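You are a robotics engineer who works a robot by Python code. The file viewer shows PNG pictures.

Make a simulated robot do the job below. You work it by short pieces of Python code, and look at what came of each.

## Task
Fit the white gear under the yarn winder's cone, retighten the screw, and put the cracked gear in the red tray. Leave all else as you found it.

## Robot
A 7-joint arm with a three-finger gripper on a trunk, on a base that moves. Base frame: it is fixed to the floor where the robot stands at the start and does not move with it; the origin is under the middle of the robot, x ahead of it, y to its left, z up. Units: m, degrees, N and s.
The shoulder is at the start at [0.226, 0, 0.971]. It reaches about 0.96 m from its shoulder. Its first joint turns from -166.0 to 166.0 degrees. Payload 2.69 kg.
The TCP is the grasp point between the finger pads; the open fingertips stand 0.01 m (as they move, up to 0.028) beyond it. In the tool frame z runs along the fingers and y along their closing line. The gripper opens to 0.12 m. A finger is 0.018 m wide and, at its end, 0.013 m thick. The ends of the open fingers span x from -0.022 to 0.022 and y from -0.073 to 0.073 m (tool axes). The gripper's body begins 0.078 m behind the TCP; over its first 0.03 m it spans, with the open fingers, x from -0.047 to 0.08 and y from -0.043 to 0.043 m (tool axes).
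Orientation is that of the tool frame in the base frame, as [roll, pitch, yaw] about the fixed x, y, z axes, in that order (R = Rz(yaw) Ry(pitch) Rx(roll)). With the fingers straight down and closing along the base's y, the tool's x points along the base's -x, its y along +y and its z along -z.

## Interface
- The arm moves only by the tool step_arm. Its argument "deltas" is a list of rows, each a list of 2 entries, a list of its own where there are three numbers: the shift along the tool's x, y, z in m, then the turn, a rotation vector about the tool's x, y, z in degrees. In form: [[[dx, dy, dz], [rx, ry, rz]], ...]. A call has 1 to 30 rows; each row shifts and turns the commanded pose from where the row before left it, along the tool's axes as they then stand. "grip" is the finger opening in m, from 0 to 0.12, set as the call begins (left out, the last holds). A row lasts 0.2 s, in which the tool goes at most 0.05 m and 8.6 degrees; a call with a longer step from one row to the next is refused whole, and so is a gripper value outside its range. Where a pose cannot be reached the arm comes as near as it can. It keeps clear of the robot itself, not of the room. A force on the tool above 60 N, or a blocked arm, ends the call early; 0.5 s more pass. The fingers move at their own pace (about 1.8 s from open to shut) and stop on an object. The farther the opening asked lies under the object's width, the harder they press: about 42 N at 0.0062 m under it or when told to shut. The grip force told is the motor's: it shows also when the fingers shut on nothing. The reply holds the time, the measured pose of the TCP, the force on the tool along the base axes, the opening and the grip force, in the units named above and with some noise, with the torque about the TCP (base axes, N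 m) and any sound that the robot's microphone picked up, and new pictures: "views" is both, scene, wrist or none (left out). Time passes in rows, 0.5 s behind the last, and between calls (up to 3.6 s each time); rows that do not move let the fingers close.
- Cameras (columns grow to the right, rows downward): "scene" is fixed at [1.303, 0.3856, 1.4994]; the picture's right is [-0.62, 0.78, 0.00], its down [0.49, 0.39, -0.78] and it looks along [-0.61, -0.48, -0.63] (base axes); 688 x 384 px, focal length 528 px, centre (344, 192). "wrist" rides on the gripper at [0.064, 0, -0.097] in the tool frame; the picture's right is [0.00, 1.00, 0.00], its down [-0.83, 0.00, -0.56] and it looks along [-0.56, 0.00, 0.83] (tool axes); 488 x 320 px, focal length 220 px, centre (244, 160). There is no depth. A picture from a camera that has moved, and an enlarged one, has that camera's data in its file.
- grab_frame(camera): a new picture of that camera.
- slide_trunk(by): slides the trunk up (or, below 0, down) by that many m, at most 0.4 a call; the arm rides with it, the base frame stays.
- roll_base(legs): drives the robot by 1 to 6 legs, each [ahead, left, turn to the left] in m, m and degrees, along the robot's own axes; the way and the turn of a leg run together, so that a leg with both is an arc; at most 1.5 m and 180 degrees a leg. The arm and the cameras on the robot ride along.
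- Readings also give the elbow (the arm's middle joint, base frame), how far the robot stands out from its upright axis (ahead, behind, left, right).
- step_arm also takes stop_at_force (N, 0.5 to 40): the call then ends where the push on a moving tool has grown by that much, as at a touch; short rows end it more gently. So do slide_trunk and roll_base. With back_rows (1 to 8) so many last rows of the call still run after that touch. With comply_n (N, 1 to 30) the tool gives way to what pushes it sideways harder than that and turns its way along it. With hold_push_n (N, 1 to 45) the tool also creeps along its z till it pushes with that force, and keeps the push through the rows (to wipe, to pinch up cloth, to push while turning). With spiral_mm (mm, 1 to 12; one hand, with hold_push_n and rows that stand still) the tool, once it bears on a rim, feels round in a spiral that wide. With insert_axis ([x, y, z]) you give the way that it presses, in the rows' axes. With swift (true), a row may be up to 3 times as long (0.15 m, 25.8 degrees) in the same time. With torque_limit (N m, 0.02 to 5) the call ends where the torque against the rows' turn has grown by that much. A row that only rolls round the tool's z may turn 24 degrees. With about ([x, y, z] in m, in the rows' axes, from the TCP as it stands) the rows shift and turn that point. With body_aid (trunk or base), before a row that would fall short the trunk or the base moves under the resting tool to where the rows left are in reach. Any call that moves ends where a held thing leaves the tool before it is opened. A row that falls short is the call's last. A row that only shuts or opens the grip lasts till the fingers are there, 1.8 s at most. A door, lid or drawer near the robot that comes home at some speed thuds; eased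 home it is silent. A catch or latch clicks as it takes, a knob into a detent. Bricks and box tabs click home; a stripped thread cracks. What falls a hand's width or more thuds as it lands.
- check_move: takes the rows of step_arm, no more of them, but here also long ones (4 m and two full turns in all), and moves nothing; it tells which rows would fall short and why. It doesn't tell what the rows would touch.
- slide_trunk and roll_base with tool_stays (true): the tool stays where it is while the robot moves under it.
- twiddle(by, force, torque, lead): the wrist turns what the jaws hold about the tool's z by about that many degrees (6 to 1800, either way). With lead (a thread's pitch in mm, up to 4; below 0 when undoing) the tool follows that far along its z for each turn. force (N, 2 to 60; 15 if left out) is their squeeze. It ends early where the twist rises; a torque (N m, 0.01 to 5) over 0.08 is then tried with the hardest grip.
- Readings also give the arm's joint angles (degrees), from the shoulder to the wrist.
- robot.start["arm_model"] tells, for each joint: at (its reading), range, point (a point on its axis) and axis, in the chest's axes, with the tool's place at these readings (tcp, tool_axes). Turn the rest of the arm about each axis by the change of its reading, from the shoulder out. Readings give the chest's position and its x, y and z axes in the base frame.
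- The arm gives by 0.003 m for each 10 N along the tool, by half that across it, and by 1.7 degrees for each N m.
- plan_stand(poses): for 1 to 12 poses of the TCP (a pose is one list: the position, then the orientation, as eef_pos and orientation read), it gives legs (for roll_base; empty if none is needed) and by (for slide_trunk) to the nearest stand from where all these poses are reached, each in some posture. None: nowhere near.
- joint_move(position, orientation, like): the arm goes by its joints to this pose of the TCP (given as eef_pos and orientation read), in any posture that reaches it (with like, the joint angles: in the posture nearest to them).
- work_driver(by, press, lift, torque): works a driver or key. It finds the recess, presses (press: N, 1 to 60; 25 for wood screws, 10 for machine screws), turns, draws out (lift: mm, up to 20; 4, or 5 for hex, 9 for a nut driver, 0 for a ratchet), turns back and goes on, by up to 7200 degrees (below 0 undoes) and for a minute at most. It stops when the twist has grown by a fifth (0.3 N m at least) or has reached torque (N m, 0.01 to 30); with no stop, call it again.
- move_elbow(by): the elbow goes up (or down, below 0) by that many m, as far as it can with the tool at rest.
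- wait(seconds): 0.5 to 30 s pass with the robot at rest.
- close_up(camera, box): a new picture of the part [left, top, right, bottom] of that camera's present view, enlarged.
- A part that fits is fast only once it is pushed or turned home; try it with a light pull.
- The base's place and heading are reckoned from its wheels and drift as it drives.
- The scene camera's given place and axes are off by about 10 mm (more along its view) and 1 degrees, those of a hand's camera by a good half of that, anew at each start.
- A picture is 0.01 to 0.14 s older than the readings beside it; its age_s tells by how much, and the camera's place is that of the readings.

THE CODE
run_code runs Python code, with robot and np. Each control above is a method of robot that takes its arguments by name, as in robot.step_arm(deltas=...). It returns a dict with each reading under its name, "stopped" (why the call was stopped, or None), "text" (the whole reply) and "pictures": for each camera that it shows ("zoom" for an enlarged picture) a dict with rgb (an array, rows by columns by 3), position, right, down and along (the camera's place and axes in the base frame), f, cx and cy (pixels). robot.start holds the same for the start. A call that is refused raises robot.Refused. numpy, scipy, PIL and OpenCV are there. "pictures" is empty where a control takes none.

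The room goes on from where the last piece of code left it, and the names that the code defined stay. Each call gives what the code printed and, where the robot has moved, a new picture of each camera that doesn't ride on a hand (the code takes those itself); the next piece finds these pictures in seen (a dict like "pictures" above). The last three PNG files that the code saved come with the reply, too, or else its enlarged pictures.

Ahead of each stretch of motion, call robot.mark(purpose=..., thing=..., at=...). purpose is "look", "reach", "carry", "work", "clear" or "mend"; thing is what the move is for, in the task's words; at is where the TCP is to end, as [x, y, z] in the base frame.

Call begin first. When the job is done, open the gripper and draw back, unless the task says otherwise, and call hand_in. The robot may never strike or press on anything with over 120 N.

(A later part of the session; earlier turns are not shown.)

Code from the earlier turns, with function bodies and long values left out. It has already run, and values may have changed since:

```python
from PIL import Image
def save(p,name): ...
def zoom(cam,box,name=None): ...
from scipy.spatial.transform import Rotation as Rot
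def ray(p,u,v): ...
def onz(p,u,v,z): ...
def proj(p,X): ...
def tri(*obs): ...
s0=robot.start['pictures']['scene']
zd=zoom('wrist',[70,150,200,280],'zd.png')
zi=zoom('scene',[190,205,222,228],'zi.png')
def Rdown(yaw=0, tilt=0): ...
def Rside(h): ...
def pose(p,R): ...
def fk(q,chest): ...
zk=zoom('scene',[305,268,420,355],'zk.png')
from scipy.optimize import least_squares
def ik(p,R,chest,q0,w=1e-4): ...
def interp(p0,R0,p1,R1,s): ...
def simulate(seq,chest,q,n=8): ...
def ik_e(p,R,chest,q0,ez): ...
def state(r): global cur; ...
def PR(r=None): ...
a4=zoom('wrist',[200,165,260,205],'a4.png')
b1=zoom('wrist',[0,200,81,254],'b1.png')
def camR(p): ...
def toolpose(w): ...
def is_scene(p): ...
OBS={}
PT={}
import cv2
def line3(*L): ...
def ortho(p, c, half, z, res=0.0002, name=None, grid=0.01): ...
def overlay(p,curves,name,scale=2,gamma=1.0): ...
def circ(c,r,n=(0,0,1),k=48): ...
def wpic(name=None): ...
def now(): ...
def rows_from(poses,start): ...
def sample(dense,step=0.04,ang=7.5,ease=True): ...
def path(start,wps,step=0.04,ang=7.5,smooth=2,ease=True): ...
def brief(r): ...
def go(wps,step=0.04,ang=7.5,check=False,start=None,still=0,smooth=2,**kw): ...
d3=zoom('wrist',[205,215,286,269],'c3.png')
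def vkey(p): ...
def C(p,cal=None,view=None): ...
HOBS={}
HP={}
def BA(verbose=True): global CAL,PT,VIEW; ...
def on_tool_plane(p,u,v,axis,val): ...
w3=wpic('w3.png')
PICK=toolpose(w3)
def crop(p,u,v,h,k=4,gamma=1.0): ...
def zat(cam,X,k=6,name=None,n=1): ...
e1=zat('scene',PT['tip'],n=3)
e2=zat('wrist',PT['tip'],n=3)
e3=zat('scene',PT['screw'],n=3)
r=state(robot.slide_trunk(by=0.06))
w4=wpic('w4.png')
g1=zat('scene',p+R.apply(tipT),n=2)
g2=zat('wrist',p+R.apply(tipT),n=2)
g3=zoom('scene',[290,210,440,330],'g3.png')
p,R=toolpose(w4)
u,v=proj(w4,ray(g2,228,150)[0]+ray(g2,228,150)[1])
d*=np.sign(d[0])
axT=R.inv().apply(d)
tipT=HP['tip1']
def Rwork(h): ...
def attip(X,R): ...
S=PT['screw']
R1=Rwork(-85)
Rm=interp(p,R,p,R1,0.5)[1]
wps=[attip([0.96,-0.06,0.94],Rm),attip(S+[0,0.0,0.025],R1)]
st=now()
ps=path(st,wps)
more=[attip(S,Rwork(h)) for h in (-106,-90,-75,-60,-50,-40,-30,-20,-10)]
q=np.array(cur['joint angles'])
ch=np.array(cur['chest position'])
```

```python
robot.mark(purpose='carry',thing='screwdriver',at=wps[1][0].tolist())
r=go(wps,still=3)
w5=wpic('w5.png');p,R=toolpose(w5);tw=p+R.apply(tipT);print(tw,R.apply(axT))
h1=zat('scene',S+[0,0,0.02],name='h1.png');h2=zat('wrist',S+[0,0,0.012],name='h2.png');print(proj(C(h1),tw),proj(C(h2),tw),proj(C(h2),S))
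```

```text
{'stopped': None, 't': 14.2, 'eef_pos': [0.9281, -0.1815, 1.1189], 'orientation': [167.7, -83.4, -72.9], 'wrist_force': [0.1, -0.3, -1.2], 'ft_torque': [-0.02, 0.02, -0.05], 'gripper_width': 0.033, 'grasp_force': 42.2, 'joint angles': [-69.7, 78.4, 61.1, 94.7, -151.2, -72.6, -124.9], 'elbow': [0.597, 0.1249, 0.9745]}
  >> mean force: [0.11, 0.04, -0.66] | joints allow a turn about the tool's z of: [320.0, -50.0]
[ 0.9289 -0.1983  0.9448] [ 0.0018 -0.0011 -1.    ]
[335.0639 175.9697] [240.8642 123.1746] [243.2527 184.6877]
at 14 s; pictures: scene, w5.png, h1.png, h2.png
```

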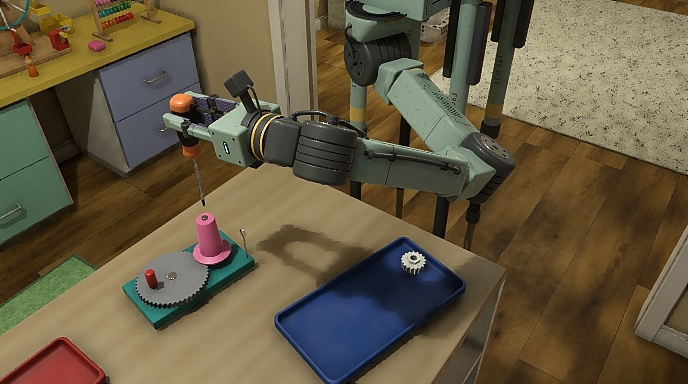

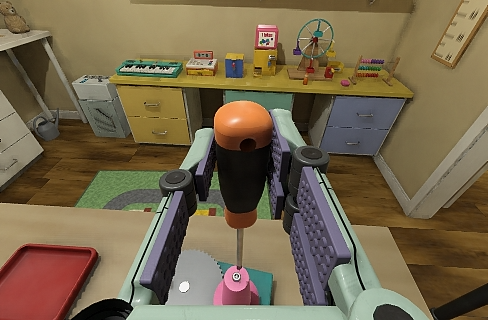

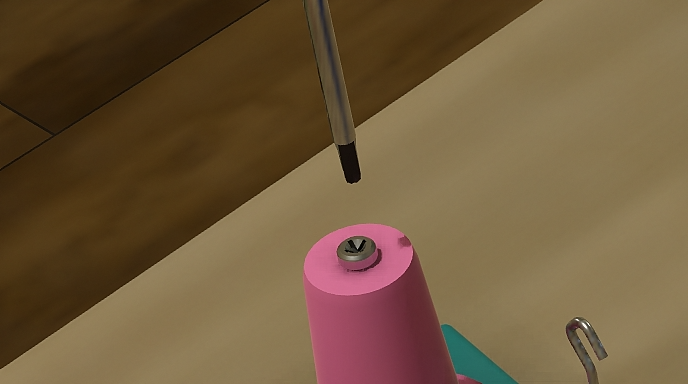

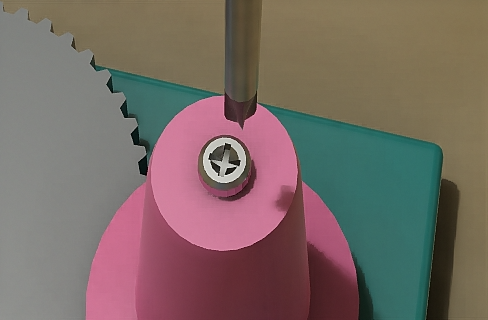

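```python
def rel(X0,*L):
    # L: (pic, uv of moving point, uv of target); X0 approximate moving point -> vector to target
    def f(D): return np.concatenate([((proj(C(p),X0+D)-proj(C(p),X0))-(np.array(b)-np.array(a))) for p,a,b in L])
    s=least_squares(f,np.zeros(3),x_scale=0.001);return s.x,s.fun.round(1)
Image.fromarray(np.hstack([crop(h1,355,215,60,6,0.7),crop(h2,232,140,60,6,0.7)])).save('o1.png')
print(rel(tw,(h1,(353.5,183),(356.5,245.5)),(h2,(240.9,123),(224.5,159.5))))
h3=zoom('scene',[140,85,290,235],'h3.png')
overlay(h3,[np.array([tw-R.apply(axT)*s for s in np.arange(0,0.206,0.005)])],'h3.png')
h4=zoom('wrist',[0,225,130,320],'h4.png')
```

```text
(array([ 0.003 , -0.0013, -0.0212]), array([-1.5, -0.3,  0.6,  0.8]))
at 14 s; pictures: o1.png, h3.png, h4.png
```

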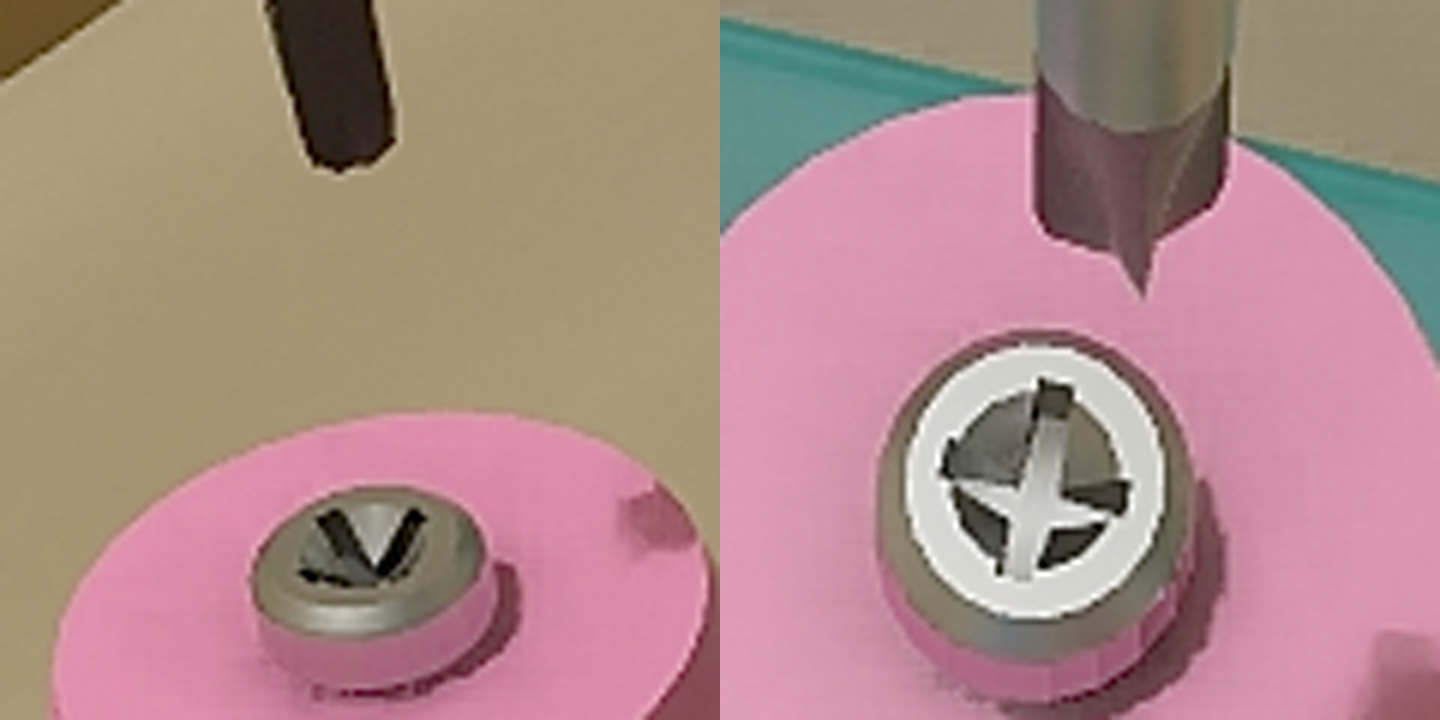

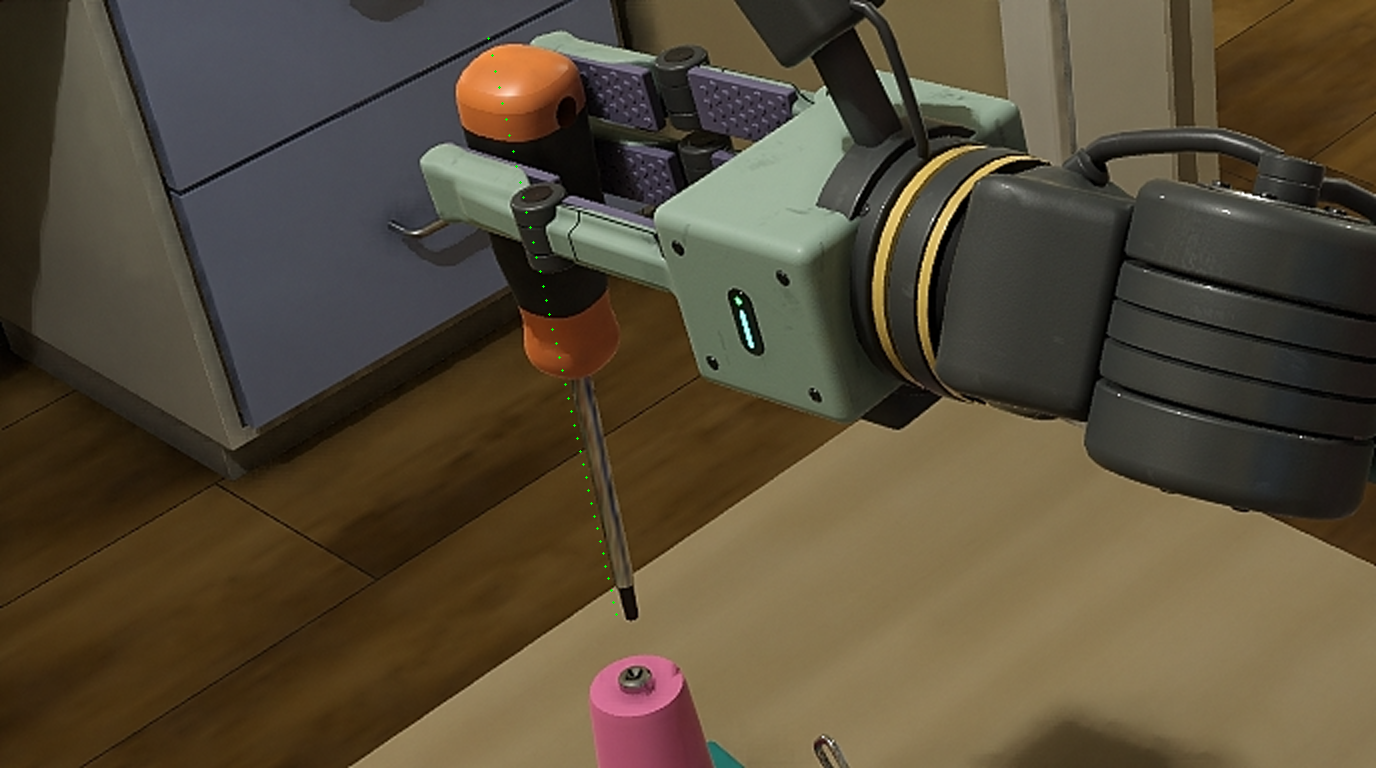

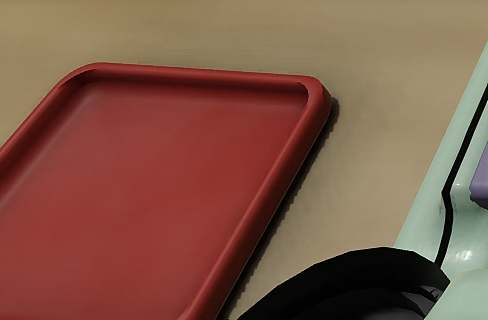

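```python
D,e=rel(tw,(h1,(351.5,183.7),(356.2,246.3)),(h2,(240.5,123),(224.5,160)));print(D,e)
Sh=tw+D;print(Sh)
tg=attip(Sh+[0,0,0.004],Rwork(-105.4))
robot.mark(purpose='carry',thing='screwdriver',at=tg[0].tolist())
r=go([tg],ang=5,still=4)
w6=wpic();p,R=toolpose(w6);tw=p+R.apply(tipT);print(tw,R.apply(axT))
i1=zat('scene',S);i2=zat('wrist',tw);print(proj(C(i2),tw))
Image.fromarray(np.hstack([crop(i1,344,192,50,7,0.7),crop(i2,244,160,50,7,0.7)])).save('o1.png')
```

```text
[ 0.0029 -0.0011 -0.0212] [-2.3 -0.4  1.   1.3]
[ 0.9317 -0.1994  0.9235]
{'stopped': None, 't': 16.3, 'eef_pos': [0.9361, -0.1819, 1.1034], 'orientation': [167.5, -83.4, -92.7], 'wrist_force': [0.3, -0.2, -1.1], 'ft_torque': [0.03, 0.01, 0.03], 'gripper_width': 0.033, 'grasp_force': 41.6, 'joint angles': [-52.9, 74.8, 51.6, 75.8, -149.3, -98.1, -122.0], 'elbow': [0.6778, 0.0666, 0.9569]}
  >> mean force: [-0.17, 0.03, -1.19] | joints allow a turn about the tool's z of: [310.0, -60.0]
[ 0.9303 -0.1996  0.9285] [-0.0002 -0.003  -1.    ]
[243.9108 160.0762]
at 16 s; pictures: scene, o1.png
```

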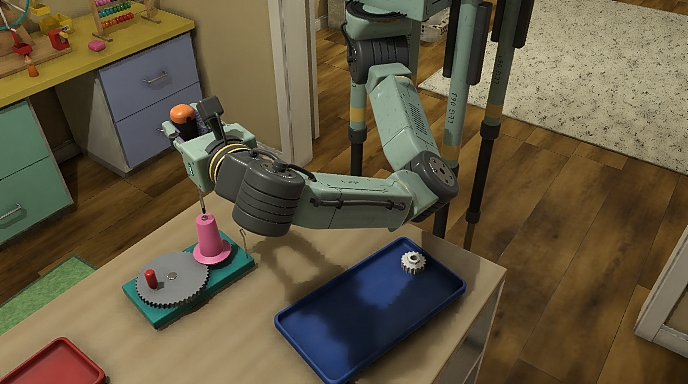

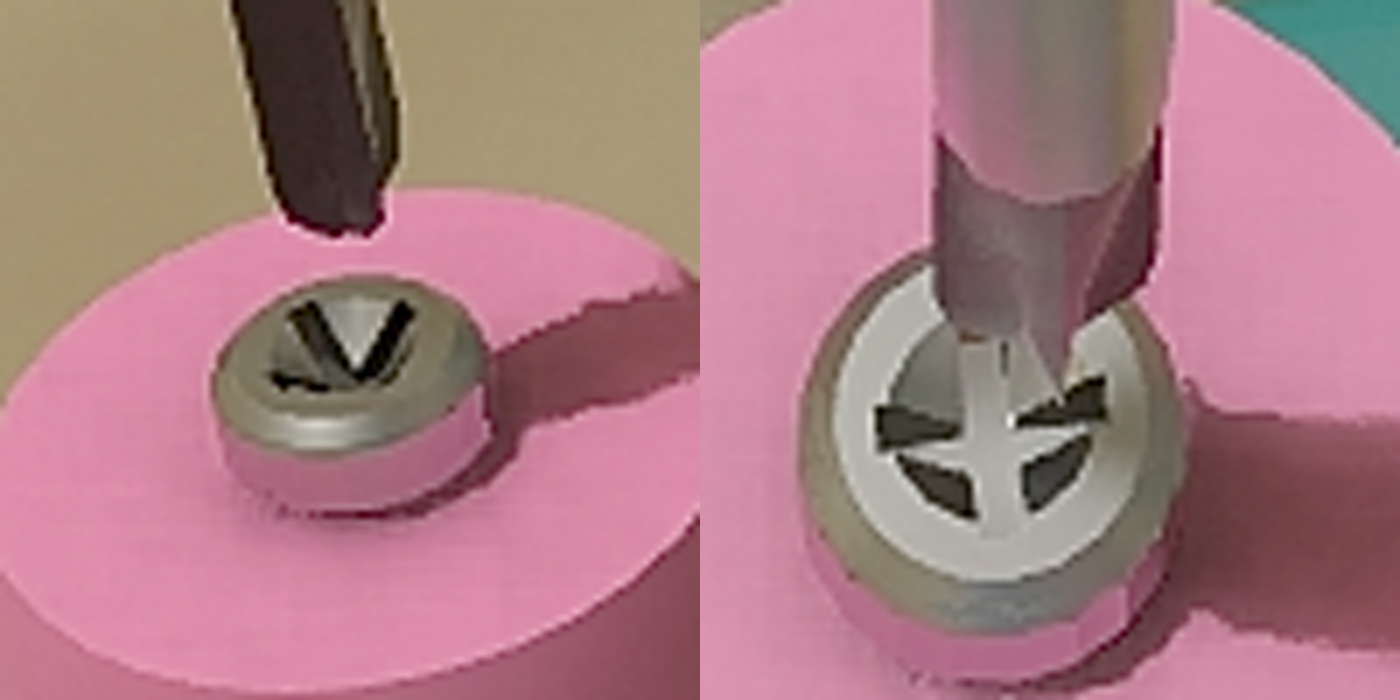

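```python
k=7.
D,e=rel(tw,(i1,(336/k,238/k),(348/k,347/k)),(i2,(347/k,350/k),(291/k,413/k)));print(D,e,tw+D)
def shift(dw,n=1,still=0,**kw):
    p,R=now();rows=[[(R.inv().apply(dw)/n).tolist(),[0,0,0]]]*n+[[[0,0,0],[0,0,0]]]*still
    r=state(robot.step_arm(deltas=rows,**kw));brief(r);return r
def looktip(name='o1.png'):
    global i1,i2,tw,p,R
    p,R=now();tw=p+R.apply(tipT);z=R.apply([0,0,1]);print('tip',tw,'axis',R.apply(axT),'heading',np.degrees(np.arctan2(z[1],z[0])).round(1))
    i1=zat('scene',S);i2=zat('wrist',tw)
    Image.fromarray(np.hstack([crop(i1,344,192,50,7,0.7),crop(i2,244,160,50,7,0.7)])).save(name)
shift(D+[0,0,0.0012],n=2,still=4);looktip()
```

```text
[ 0.001  -0.0007 -0.0054] [-2.8 -0.   1.8  0.8] [ 0.9313 -0.2003  0.923 ]
{'stopped': None, 't': 17.6, 'eef_pos': [0.9356, -0.1812, 1.0982], 'orientation': [167.5, -83.4, -92.7], 'wrist_force': [0.9, 0.3, -1.2], 'ft_torque': [0.03, -0.01, -0.01], 'gripper_width': 0.033, 'grasp_force': 42.3, 'joint angles': [-52.9, 74.3, 51.7, 75.9, -149.0, -98.1, -121.7], 'elbow': [0.6784, 0.0644, 0.9547]}
  >> mean force: [-0.07, -0.23, -1.03] | joints allow a turn about the tool's z of: [310.0, -60.0]
tip [ 0.9316 -0.1993  0.9242] axis [ 0.0001 -0.002  -1.    ] heading -105.4
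at 18 s; pictures: scene, o1.png
```

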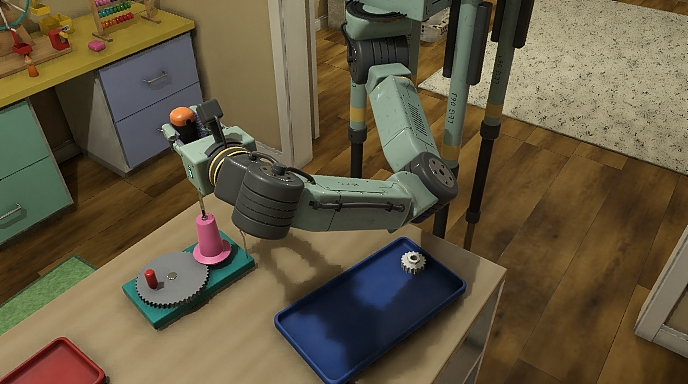

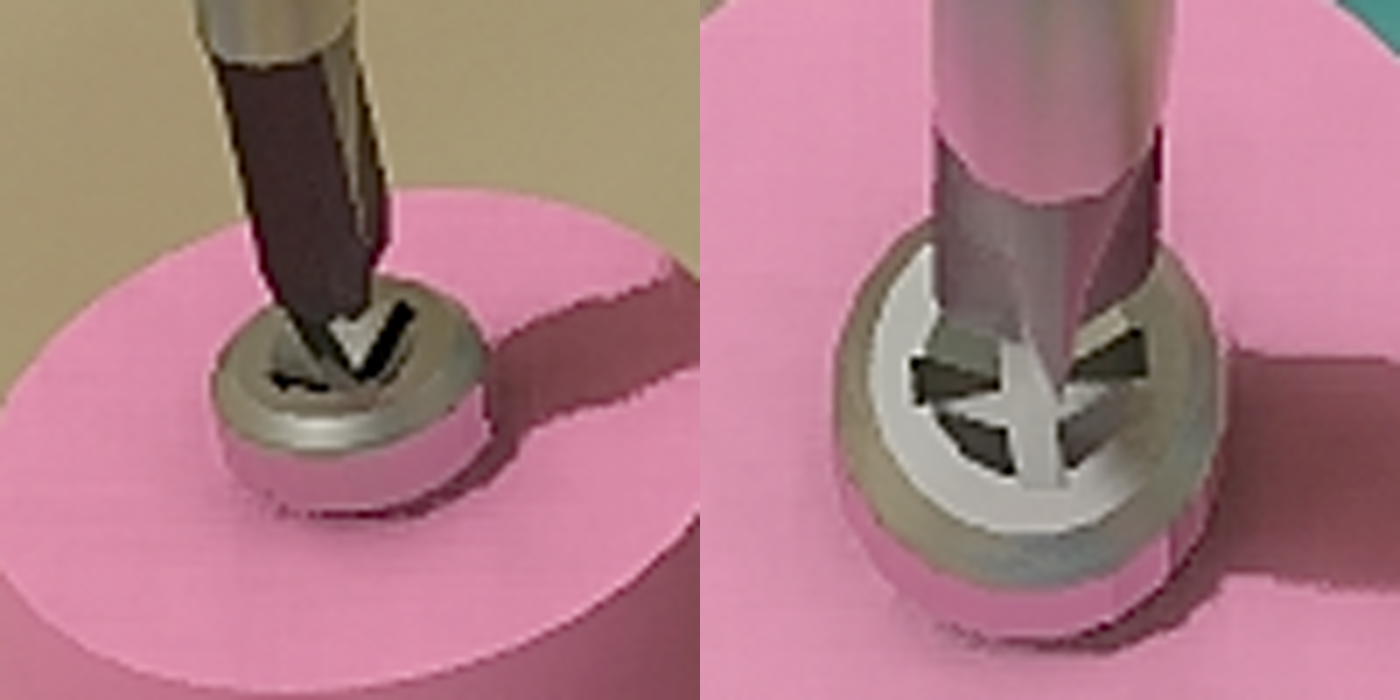

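```python
robot.mark(purpose='work',thing='screw',at=(p+[0,0,-0.005]).tolist())
shift(np.array([0.0002,0,-0.008]),n=10,stop_at_force=6)
r=state(robot.wait(seconds=0.5));brief(r);looktip()
```

```text
{'stopped': "stopped in row 10: the force on the tool changed by as much as was asked; the commanded pose now lies on the row's line, as far along as the tool got", 't': 20.2, 'eef_pos': [0.9356, -0.1821, 1.0939], 'orientation': [168.6, -83.3, -93.7], 'wrist_force': [-0.3, -0.2, 1.0], 'ft_torque': [-0.08, -0.06, 0.0], 'gripper_width': 0.033, 'grasp_force': 41.7, 'joint angles': [-53.0, 73.8, 51.8, 76.0, -148.6, -98.2, -121.4], 'elbow': [0.6779, 0.0632, 0.9502]}
  >> joints allow a turn about the tool's z of: [310.0, -60.0] | stopped in row 10: the force on the tool changed by as much as was asked; the commanded pose now lies on the row's line, as far along as the tool got
{'stopped': None, 't': 20.7, 'eef_pos': [0.9356, -0.1821, 1.0939], 'orientation': [168.3, -83.5, -93.5], 'wrist_force': [0.2, 0.7, 0.8], 'ft_torque': [0.01, -0.03, 0.01], 'gripper_width': 0.033, 'grasp_force': 41.9, 'joint angles': [-53.0, 73.8, 51.8, 76.1, -148.6, -98.2, -121.4], 'elbow': [0.6771, 0.0634, 0.9488]}
  >> mean force: [-0.16, -0.12, 0.49]
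tip [ 0.932  -0.1996  0.9187] axis [ 0.002  -0.0051 -1.    ] heading -105.3
at 21 s; pictures: scene, o1.png
```

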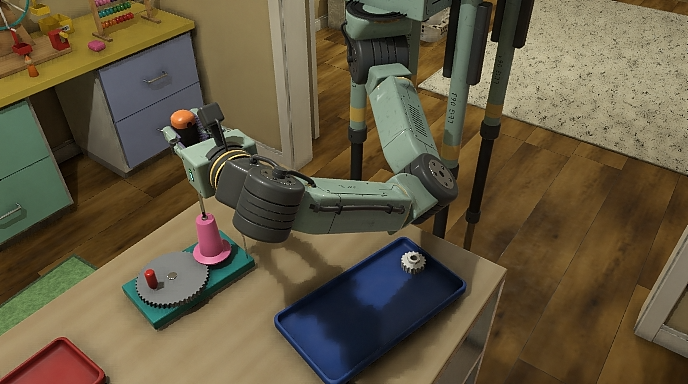

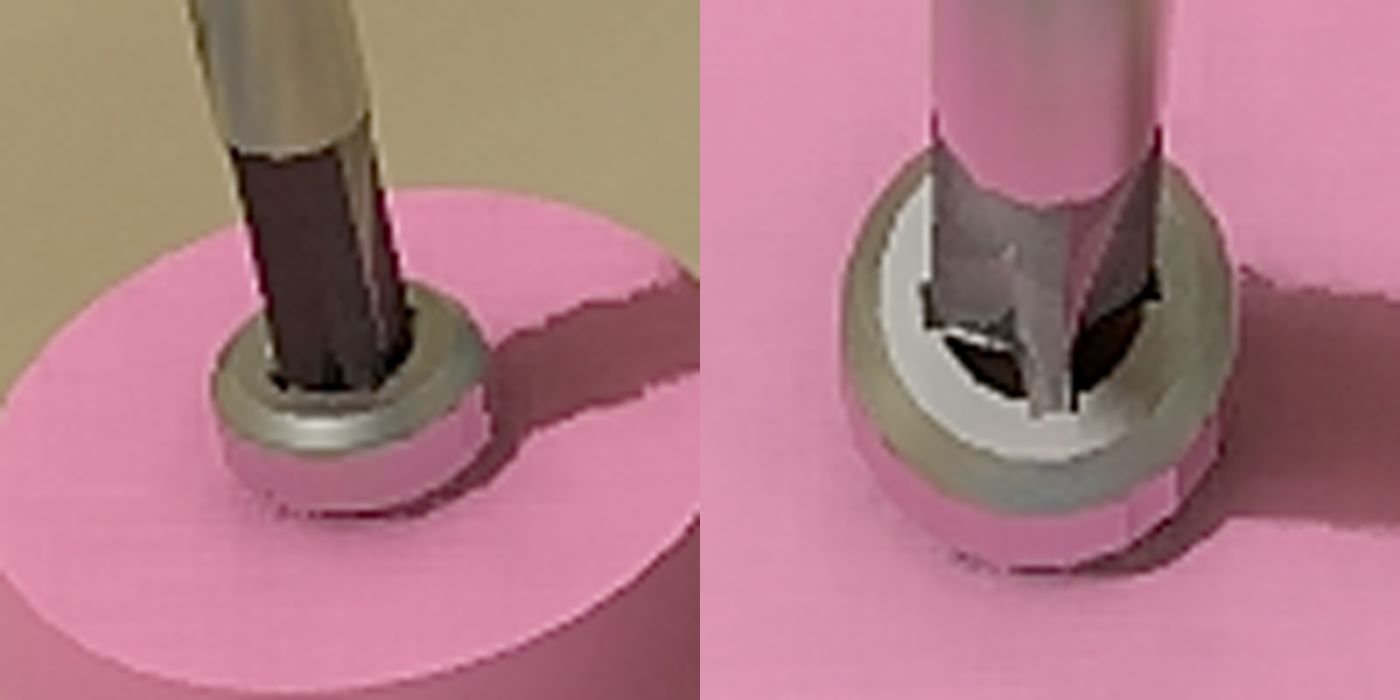

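```python
SEAT1=tw.copy()
shift(np.array([0,0,-0.002]),n=2,still=3)
def turn(deg,n,dw=(0,0,0),still=3,**kw):
    p,R=now();ax=R.inv().apply([0,0,1.]);rows=[]
    for i in range(n):
        rows.append([(R.inv().apply(dw)/n).tolist(),(ax*deg/n).tolist()]);R=R*Rot.from_rotvec(ax*np.radians(deg/n))
    r=state(robot.step_arm(deltas=rows+[[[0,0,0],[0,0,0]]]*still,about=tipT.tolist(),**kw));brief(r);return r
print(cur.keys())
looktip()
```

```text
{'stopped': None, 't': 21.8, 'eef_pos': [0.9352, -0.1817, 1.0938], 'orientation': [169.4, -83.6, -94.5], 'wrist_force': [0.5, 0.8, 6.1], 'ft_torque': [-0.05, -0.07, -0.02], 'gripper_width': 0.033, 'grasp_force': 41.5, 'joint angles': [-53.0, 73.6, 51.7, 76.1, -148.6, -98.2, -121.3], 'elbow': [0.6771, 0.0634, 0.9488]}
  >> mean force: [0.33, 0.38, 5.41] | joints allow a turn about the tool's z of: [310.0, -60.0]
dict_keys(['stopped', 'text', 't', 'eef_pos', 'orientation', 'wrist_force', 'mean force', 'ft_torque', 'gripper_width', 'grasp_force', 'joint angles', 'elbow', "joints allow a turn about the tool's z of", 'trunk travel left (down, up)', 'robot x, y, heading', 'stands out', 'chest position', 'chest axes', 'pictures'])
tip [ 0.9319 -0.1997  0.9187] axis [ 0.0037 -0.0074 -1.    ] heading -105.3
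at 22 s; pictures: scene, o1.png
```

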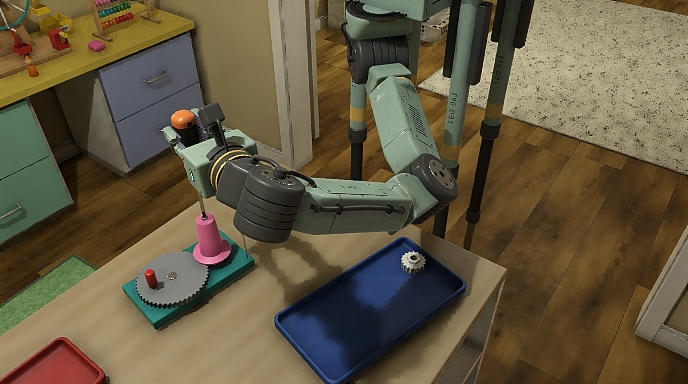

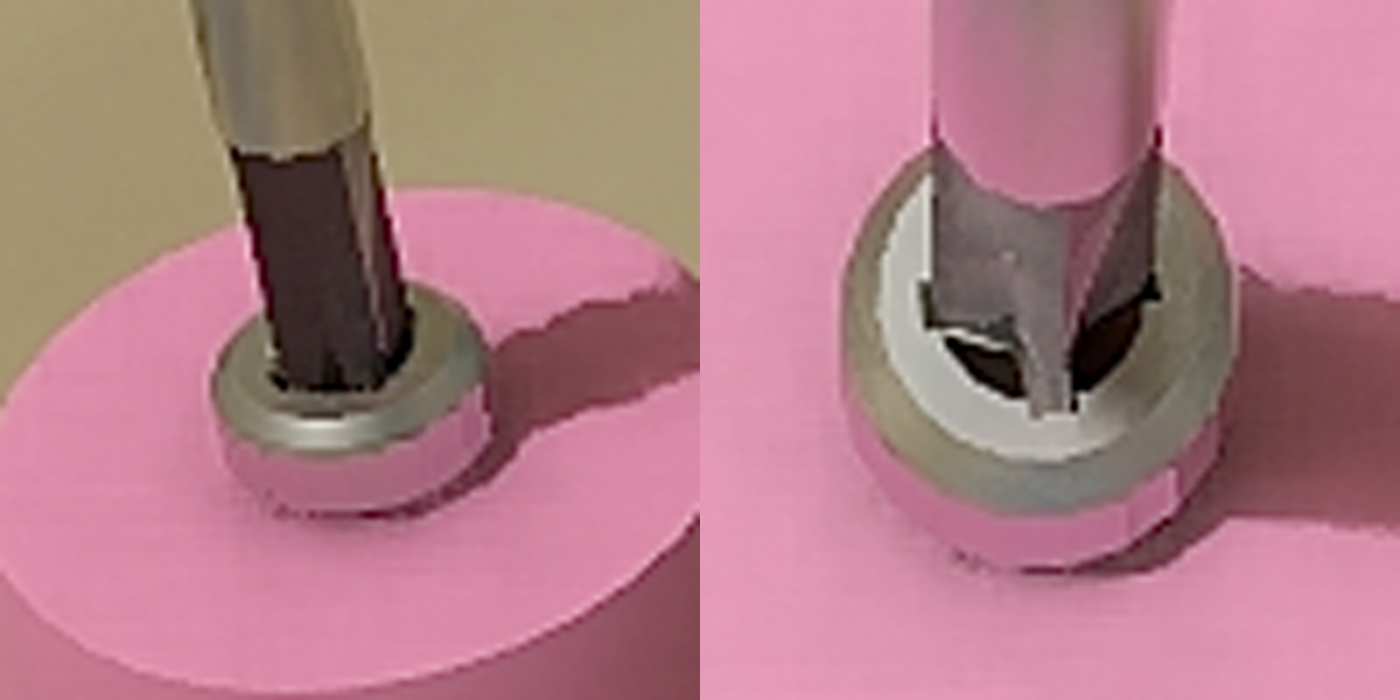

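```python
def short(r): print('F',r.get('mean force',r['wrist_force']),'T',r['ft_torque'],'w',r['gripper_width'],r['stopped'] or '')
_brief=brief
brief=short
shift(np.array([0,0,-0.0025]),n=2)
for i in range(5):
    r=turn(3,1,still=0)
    if abs(r['ft_torque'][2])>0.9: break
brief=_brief
looktip()
j1=zoom('scene',[110,195,280,340],'j1.png')
```

```text
F [0.0, 0.8, 9.5] T [0.0, -0.08, 0.0] w 0.033 
F [0.4, 2.6, 12.8] T [0.01, -0.18, -0.06] w 0.033 
F [1.5, -0.4, 10.4] T [-0.12, -0.23, -0.28] w 0.033 
F [0.8, 0.5, 12.3] T [-0.14, -0.22, -0.24] w 0.033 
F [1.1, -0.3, 9.5] T [-0.22, -0.19, -0.24] w 0.033 
F [0.0, -0.1, 9.9] T [-0.19, -0.15, -0.28] w 0.033 
tip [ 0.9309 -0.2013  0.9201] axis [ 0.0101 -0.0104 -0.9999] heading -90.8
at 25 s; pictures: scene, o1.png, j1.png
```

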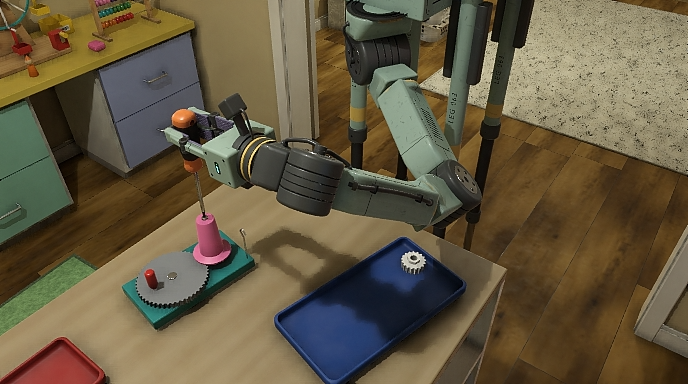

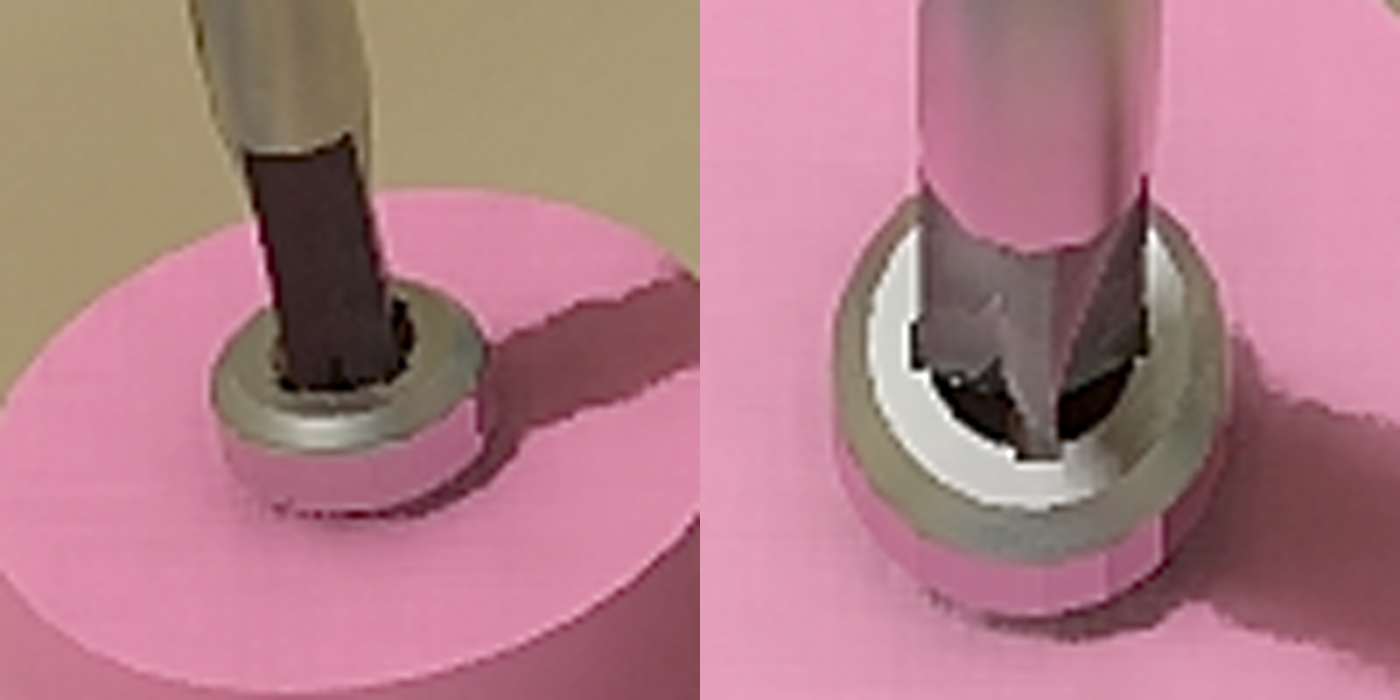

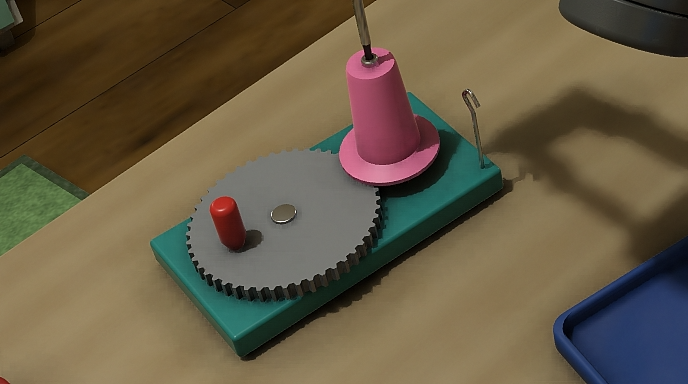

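```python
def sidefix(Fz_want=10,gain=0.0008):
    p,R=now();rv=R.apply(tipT);F=np.array(cur.get('mean force',cur['wrist_force']));Tq=np.array(cur['ft_torque']);Fz=F[2]
    Fy=-(Tq[0]-rv[1]*Fz)/rv[2];Fx=(Tq[1]+rv[0]*Fz)/rv[2]
    return np.clip(np.array([Fx*gain,Fy*gain,(Fz-Fz_want)*0.0002]),-0.0012,0.0012)
def heading():
    z=now()[1].apply([0,0,1]);return np.degrees(np.arctan2(z[1],z[0]))
brief=short
for i in range(4):
    dw=sidefix();r=turn(11,3,dw=dw,still=0);print(dw,heading(),r['joint angles'],r['elbow'])
    if r['stopped'] or abs(r['ft_torque'][2])>0.9: break
brief=_brief
looktip()
```

```text
F [-0.8, -0.8, 9.2] T [-0.29, -0.08, -0.1] w 0.033 
[ 0.0007 -0.     -0.    ] -79.73674006516168 [-68.2, 67.2, 53.9, 100.7, -136.4, -72.1, -133.8] [0.5963, 0.1087, 0.9088]
F [0.5, -0.3, 11.8] T [-0.25, -0.07, -0.05] w 0.033 
[ 0.0002 -0.0006 -0.0002] -68.43349791547793 [-74.7, 65.5, 56.0, 111.0, -128.4, -60.8, -141.9] [0.5644, 0.1188, 0.8969]
F [-0.1, -2.1, 8.3] T [-0.29, -0.14, -0.01] w 0.033 
[-0.0001 -0.0002  0.0004] -57.33818672304337 [-81.4, 67.1, 60.3, 120.7, -118.8, -48.8, -152.5] [0.5236, 0.1309, 0.9084]
F [0.5, -1.4, 8.7] T [-0.3, -0.21, -0.03] w 0.033 
[ 0.0002 -0.0007 -0.0003] -46.25929879448962 [-87.3, 72.5, 65.2, 129.7, -103.7, -36.7, -170.1] [0.4933, 0.1476, 0.9369]
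tip [ 0.9345 -0.2028  0.9201] axis [ 0.0188  0.0017 -0.9998] heading -46.3
at 29 s; pictures: scene, o1.png
```

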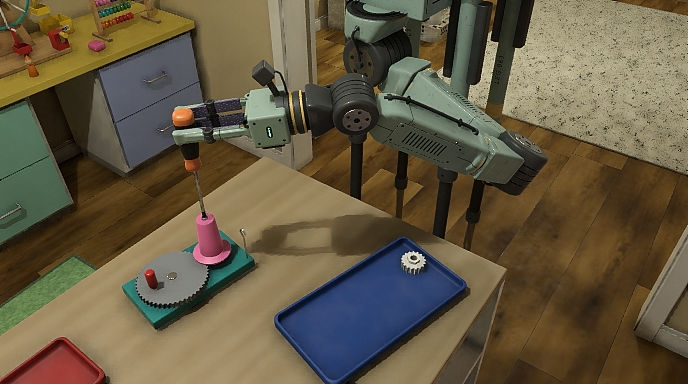

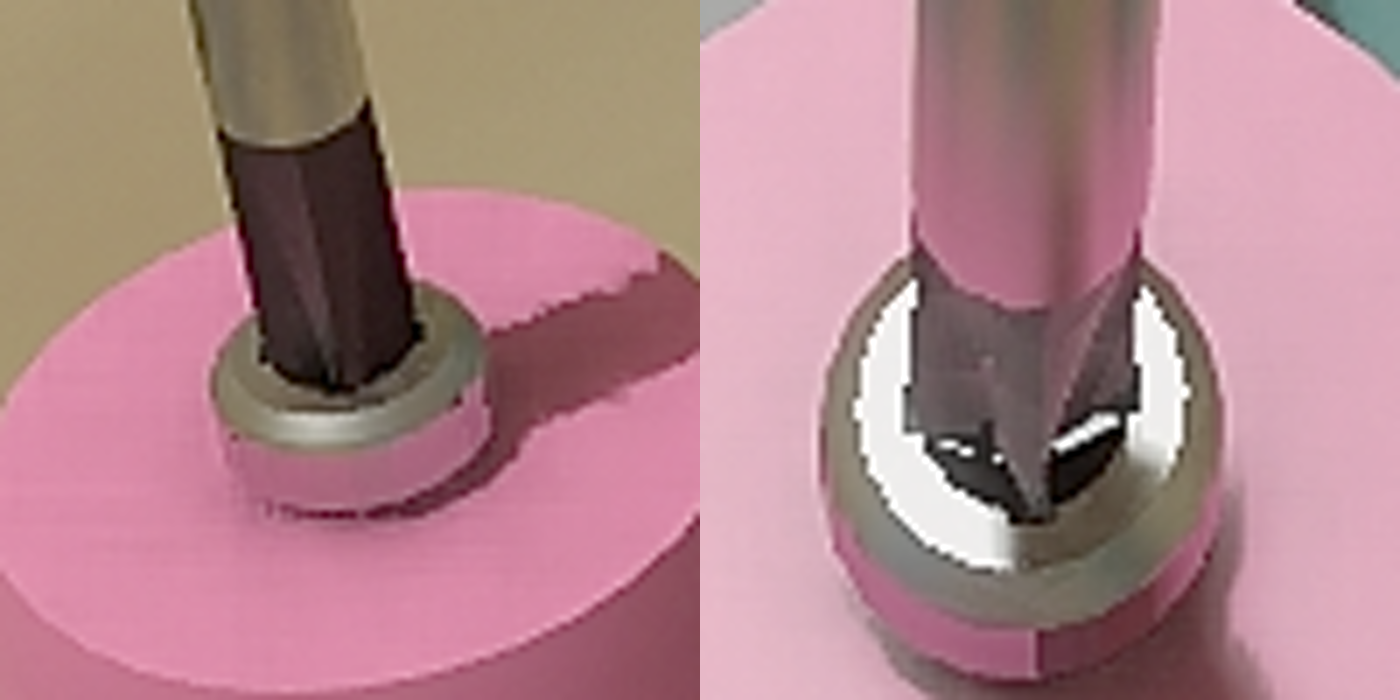

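```python
SEAT2=tw.copy()
robot.mark(purpose='carry',thing='screwdriver',at=PICK[0].tolist())
st=now()
up=(st[0]+[0,0,0.022],st[1])
Rm=interp(*PICK,*attip(S,Rwork(-70)),0.5)[1]
ps=path(st,[up],step=0.012)+path(up,[attip([0.96,-0.06,0.945],Rm),(PICK[0]+[0,0,0.08],PICK[1]),(PICK[0]+[0,0,0.02],PICK[1])])
print(len(ps),robot.check_move(deltas=rows_from(ps,st))['text'])
print(np.array([a+b.apply(tipT) for a,b in ps]))
```

```text
26 every row is in reach
[[ 0.9345 -0.2028  0.9256]
 [ 0.9345 -0.2028  0.9366]
 [ 0.9345 -0.2028  0.9421]
 [ 0.9339 -0.1937  0.94  ]
 [ 0.9337 -0.1759  0.9365]
 [ 0.9343 -0.1589  0.9339]
 [ 0.9359 -0.1428  0.9323]
 [ 0.9381 -0.1278  0.9315]
 [ 0.9408 -0.1141  0.9316]
 [ 0.944  -0.1016  0.9324]
 [ 0.9479 -0.0881  0.9324]
 [ 0.952  -0.0758  0.9328]
 [ 0.9559 -0.0651  0.9339]
 [ 0.96   -0.0542  0.9342]
 [ 0.9642 -0.0424  0.9336]
 [ 0.9678 -0.0322  0.9332]
 [ 0.9712 -0.0205  0.9312]
 [ 0.9737 -0.0095  0.9289]
 [ 0.9754  0.0013  0.9258]
 [ 0.9763  0.0135  0.921 ]
 [ 0.9758  0.0245  0.9159]
 [ 0.9736  0.0343  0.9082]
 [ 0.9698  0.0432  0.8989]
 [ 0.9643  0.0513  0.8849]
 [ 0.9606  0.0555  0.8526]
 [ 0.9606  0.0555  0.8327]]
at 29 s; pictures: scene
```

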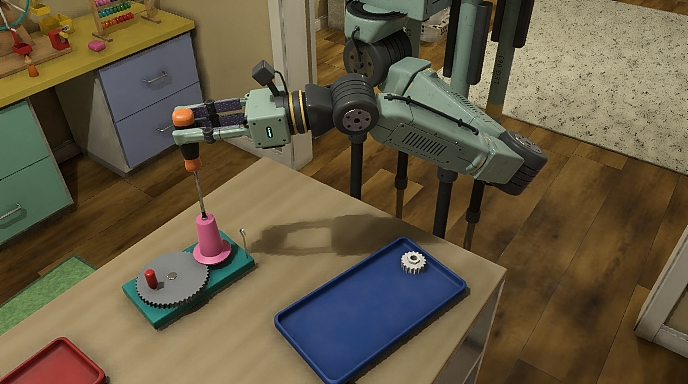

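```python
q=np.array(cur['joint angles']);ch=np.array(cur['chest position']);el=[]
for a,b in ps:
    q,e=ik(a,b,ch,q);el.append(fk(q,ch)[2][3])
print(np.array(el)[::3].round(2))
rows=rows_from(ps,st)
if min(e[2] for e in el)>0.9:
    r=state(robot.step_arm(deltas=rows[:10]));brief(r)
    if not r['stopped'] and r['elbow'][2]>0.92:
        r=state(robot.step_arm(deltas=rows[10:]));brief(r)
print(now()[0],now()[1].as_euler('xyz',degrees=True))
k1=zat('scene',S,name='k1.png')
```

```text
[[0.48 0.16 0.99]
 [0.46 0.16 1.03]
 [0.51 0.15 0.97]
 [0.55 0.14 0.97]
 [0.57 0.14 1.  ]
 [0.55 0.15 1.06]
 [0.52 0.14 1.13]
 [0.47 0.15 1.13]
 [0.42 0.16 1.1 ]]
{'stopped': None, 't': 31.2, 'eef_pos': [0.8735, -0.1383, 1.0863], 'orientation': [-136.4, -57.3, -127.7], 'wrist_force': [-0.1, 0.1, 0.2], 'ft_torque': [0.0, 0.03, 0.03], 'gripper_width': 0.033, 'grasp_force': 41.8, 'joint angles': [-75.2, 72.9, 51.1, 104.5, -132.6, -84.4, -115.1], 'elbow': [0.5599, 0.1345, 0.9472]}
  >> joints allow a turn about the tool's z of: [300.0, -80.0]
{'stopped': None, 't': 34.8, 'eef_pos': [0.7883, 0.0977, 0.8536], 'orientation': [179.4, 3.6, 168.5], 'wrist_force': [-0.1, -0.3, -0.8], 'ft_torque': [0.01, 0.05, 0.01], 'gripper_width': 0.033, 'grasp_force': 41.9, 'joint angles': [-99.7, 93.0, 83.2, 114.9, -94.8, -91.3, -4.3], 'elbow': [0.4211, 0.162, 1.0574]}
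  >> joints allow a turn about the tool's z of: [170.0, -170.0]
[0.7893 0.0976 0.8547] [179.4834   3.6029 168.6694]
at 35 s; pictures: scene, k1.png
```

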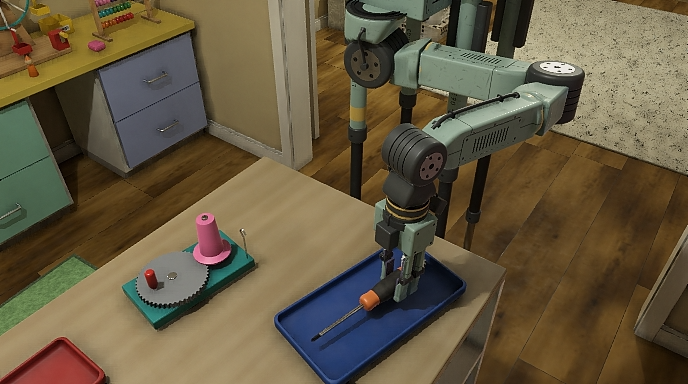

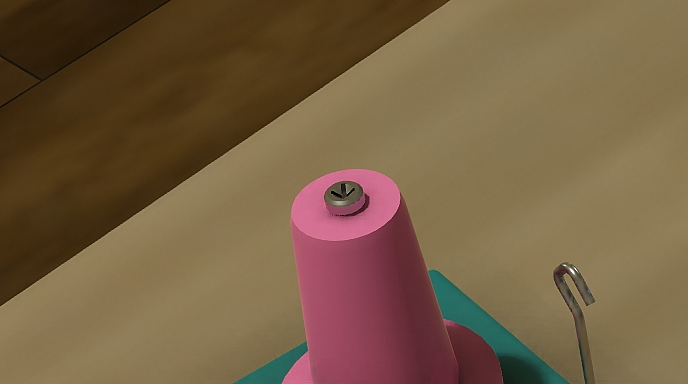

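```python
r=go([(PICK[0]+[0,0,0.004],Rdown(-11.6,3.3)),(PICK[0]+[0,0,-0.002],Rdown(-11.6,3.3))],step=0.004,stop_at_force=3,smooth=0)
print(now()[0])
robot.mark(purpose='clear',thing='screwdriver',at=(PICK[0]+[0,0,0.1]).tolist())
r=state(robot.step_arm(deltas=[[[0,0,0],[0,0,0]]],grip=0.05));brief(r)
w7=wpic('w7.png');c1=zoom('scene',[305,255,450,355],'c1.png')
```

```text
{'stopped': None, 't': 36.5, 'eef_pos': [0.7893, 0.0931, 0.8369], 'orientation': [179.9, 3.2, 168.0], 'wrist_force': [-0.5, -0.3, -1.2], 'ft_torque': [-0.02, 0.06, -0.05], 'gripper_width': 0.033, 'grasp_force': 41.9, 'joint angles': [-99.1, 91.6, 85.0, 115.1, -93.2, -90.7, -4.4], 'elbow': [0.4227, 0.1645, 1.0438]}
  >> joints allow a turn about the tool's z of: [170.0, -170.0]
[0.7896 0.0936 0.8371]
{'stopped': None, 't': 37.3, 'eef_pos': [0.789, 0.0929, 0.8369], 'orientation': [179.9, 3.2, 168.0], 'wrist_force': [0.5, 0.0, -0.9], 'ft_torque': [0.0, -0.01, 0.01], 'gripper_width': 0.0496, 'grasp_force': 0.0, 'joint angles': [-99.2, 91.6, 85.0, 115.2, -93.2, -90.7, -4.4], 'elbow': [0.4242, 0.1627, 1.0455]}
  >> mean force: [0.24, 0.01, 0.35] | joints allow a turn about the tool's z of: [170.0, -170.0]
at 37 s; pictures: scene, w7.png, c1.png
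```

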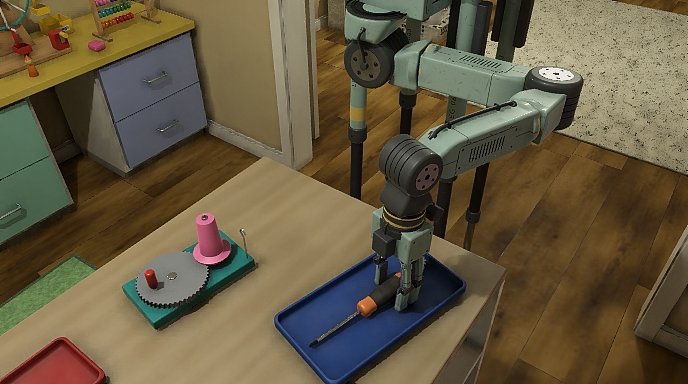

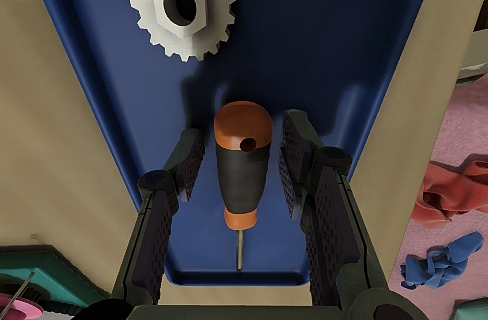

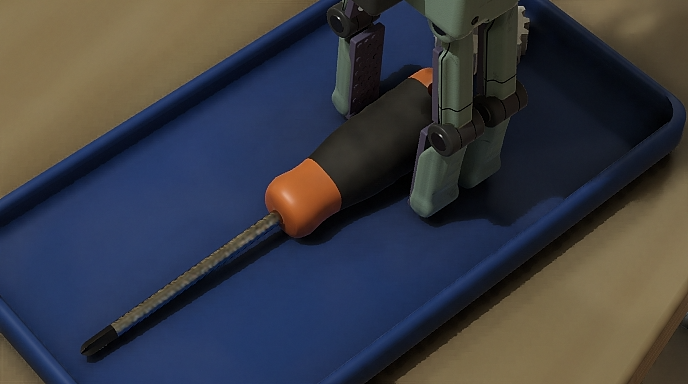

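```python
DROP=toolpose(w7)
R0=Rdown(-6)
robot.mark(purpose='reach',thing='screw',at=[0.929,-0.198,0.946])
st=now()
wp=[(st[0]+[0,0,0.11],st[1]),([0.90,-0.13,1.0],R0),([0.929,-0.198,0.985],R0),([0.929,-0.198,0.968],R0)]
ps=path(st,wp);rows=rows_from(ps,st);print(np.array([a for a,b in ps]))
r=state(robot.step_arm(deltas=rows[:2]))
r=state(robot.step_arm(deltas=rows[2:]+[[[0,0,0],[0,0,0]]]*4,grip=0.024));brief(r)
w8=wpic('w8.png');p,R=toolpose(w8);print(p,R.as_euler('xyz',degrees=True))
l1=zat('scene',S+[0,0,0.015],name='l1.png');l2=zoom('wrist',[184,115,304,195],'l2.png');print(proj(C(l2),S))
```

```text
[[ 0.7892  0.0934  0.8567]
 [ 0.7892  0.0934  0.8957]
 [ 0.7966  0.0786  0.9305]
 [ 0.8112  0.0491  0.9512]
 [ 0.8275  0.0162  0.9644]
 [ 0.8444 -0.0178  0.9735]
 [ 0.8613 -0.052   0.9813]
 [ 0.8782 -0.0865  0.988 ]
 [ 0.895  -0.1214  0.9929]
 [ 0.9114 -0.1567  0.9941]
 [ 0.9261 -0.1912  0.9839]
 [ 0.929  -0.198   0.968 ]]
{'stopped': None, 't': 41.0, 'eef_pos': [0.9307, -0.1986, 0.9675], 'orientation': [-179.9, 0.2, 173.7], 'wrist_force': [-0.7, 1.0, -0.1], 'ft_torque': [0.0, 0.01, 0.01], 'gripper_width': 0.0235, 'grasp_force': 0.0, 'joint angles': [-54.0, 111.2, 81.7, 100.4, -112.3, -93.6, -42.6], 'elbow': [0.6711, 0.0527, 1.1641]}
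  >> mean force: [0.09, -0.16, -0.2] | joints allow a turn about the tool's z of: [220.0, -130.0]
[ 0.9297 -0.1978  0.9675] [-179.9028    0.2549  173.8711]
[240.9344  40.8076]
at 41 s; pictures: scene, w8.png, l1.png, l2.png
```

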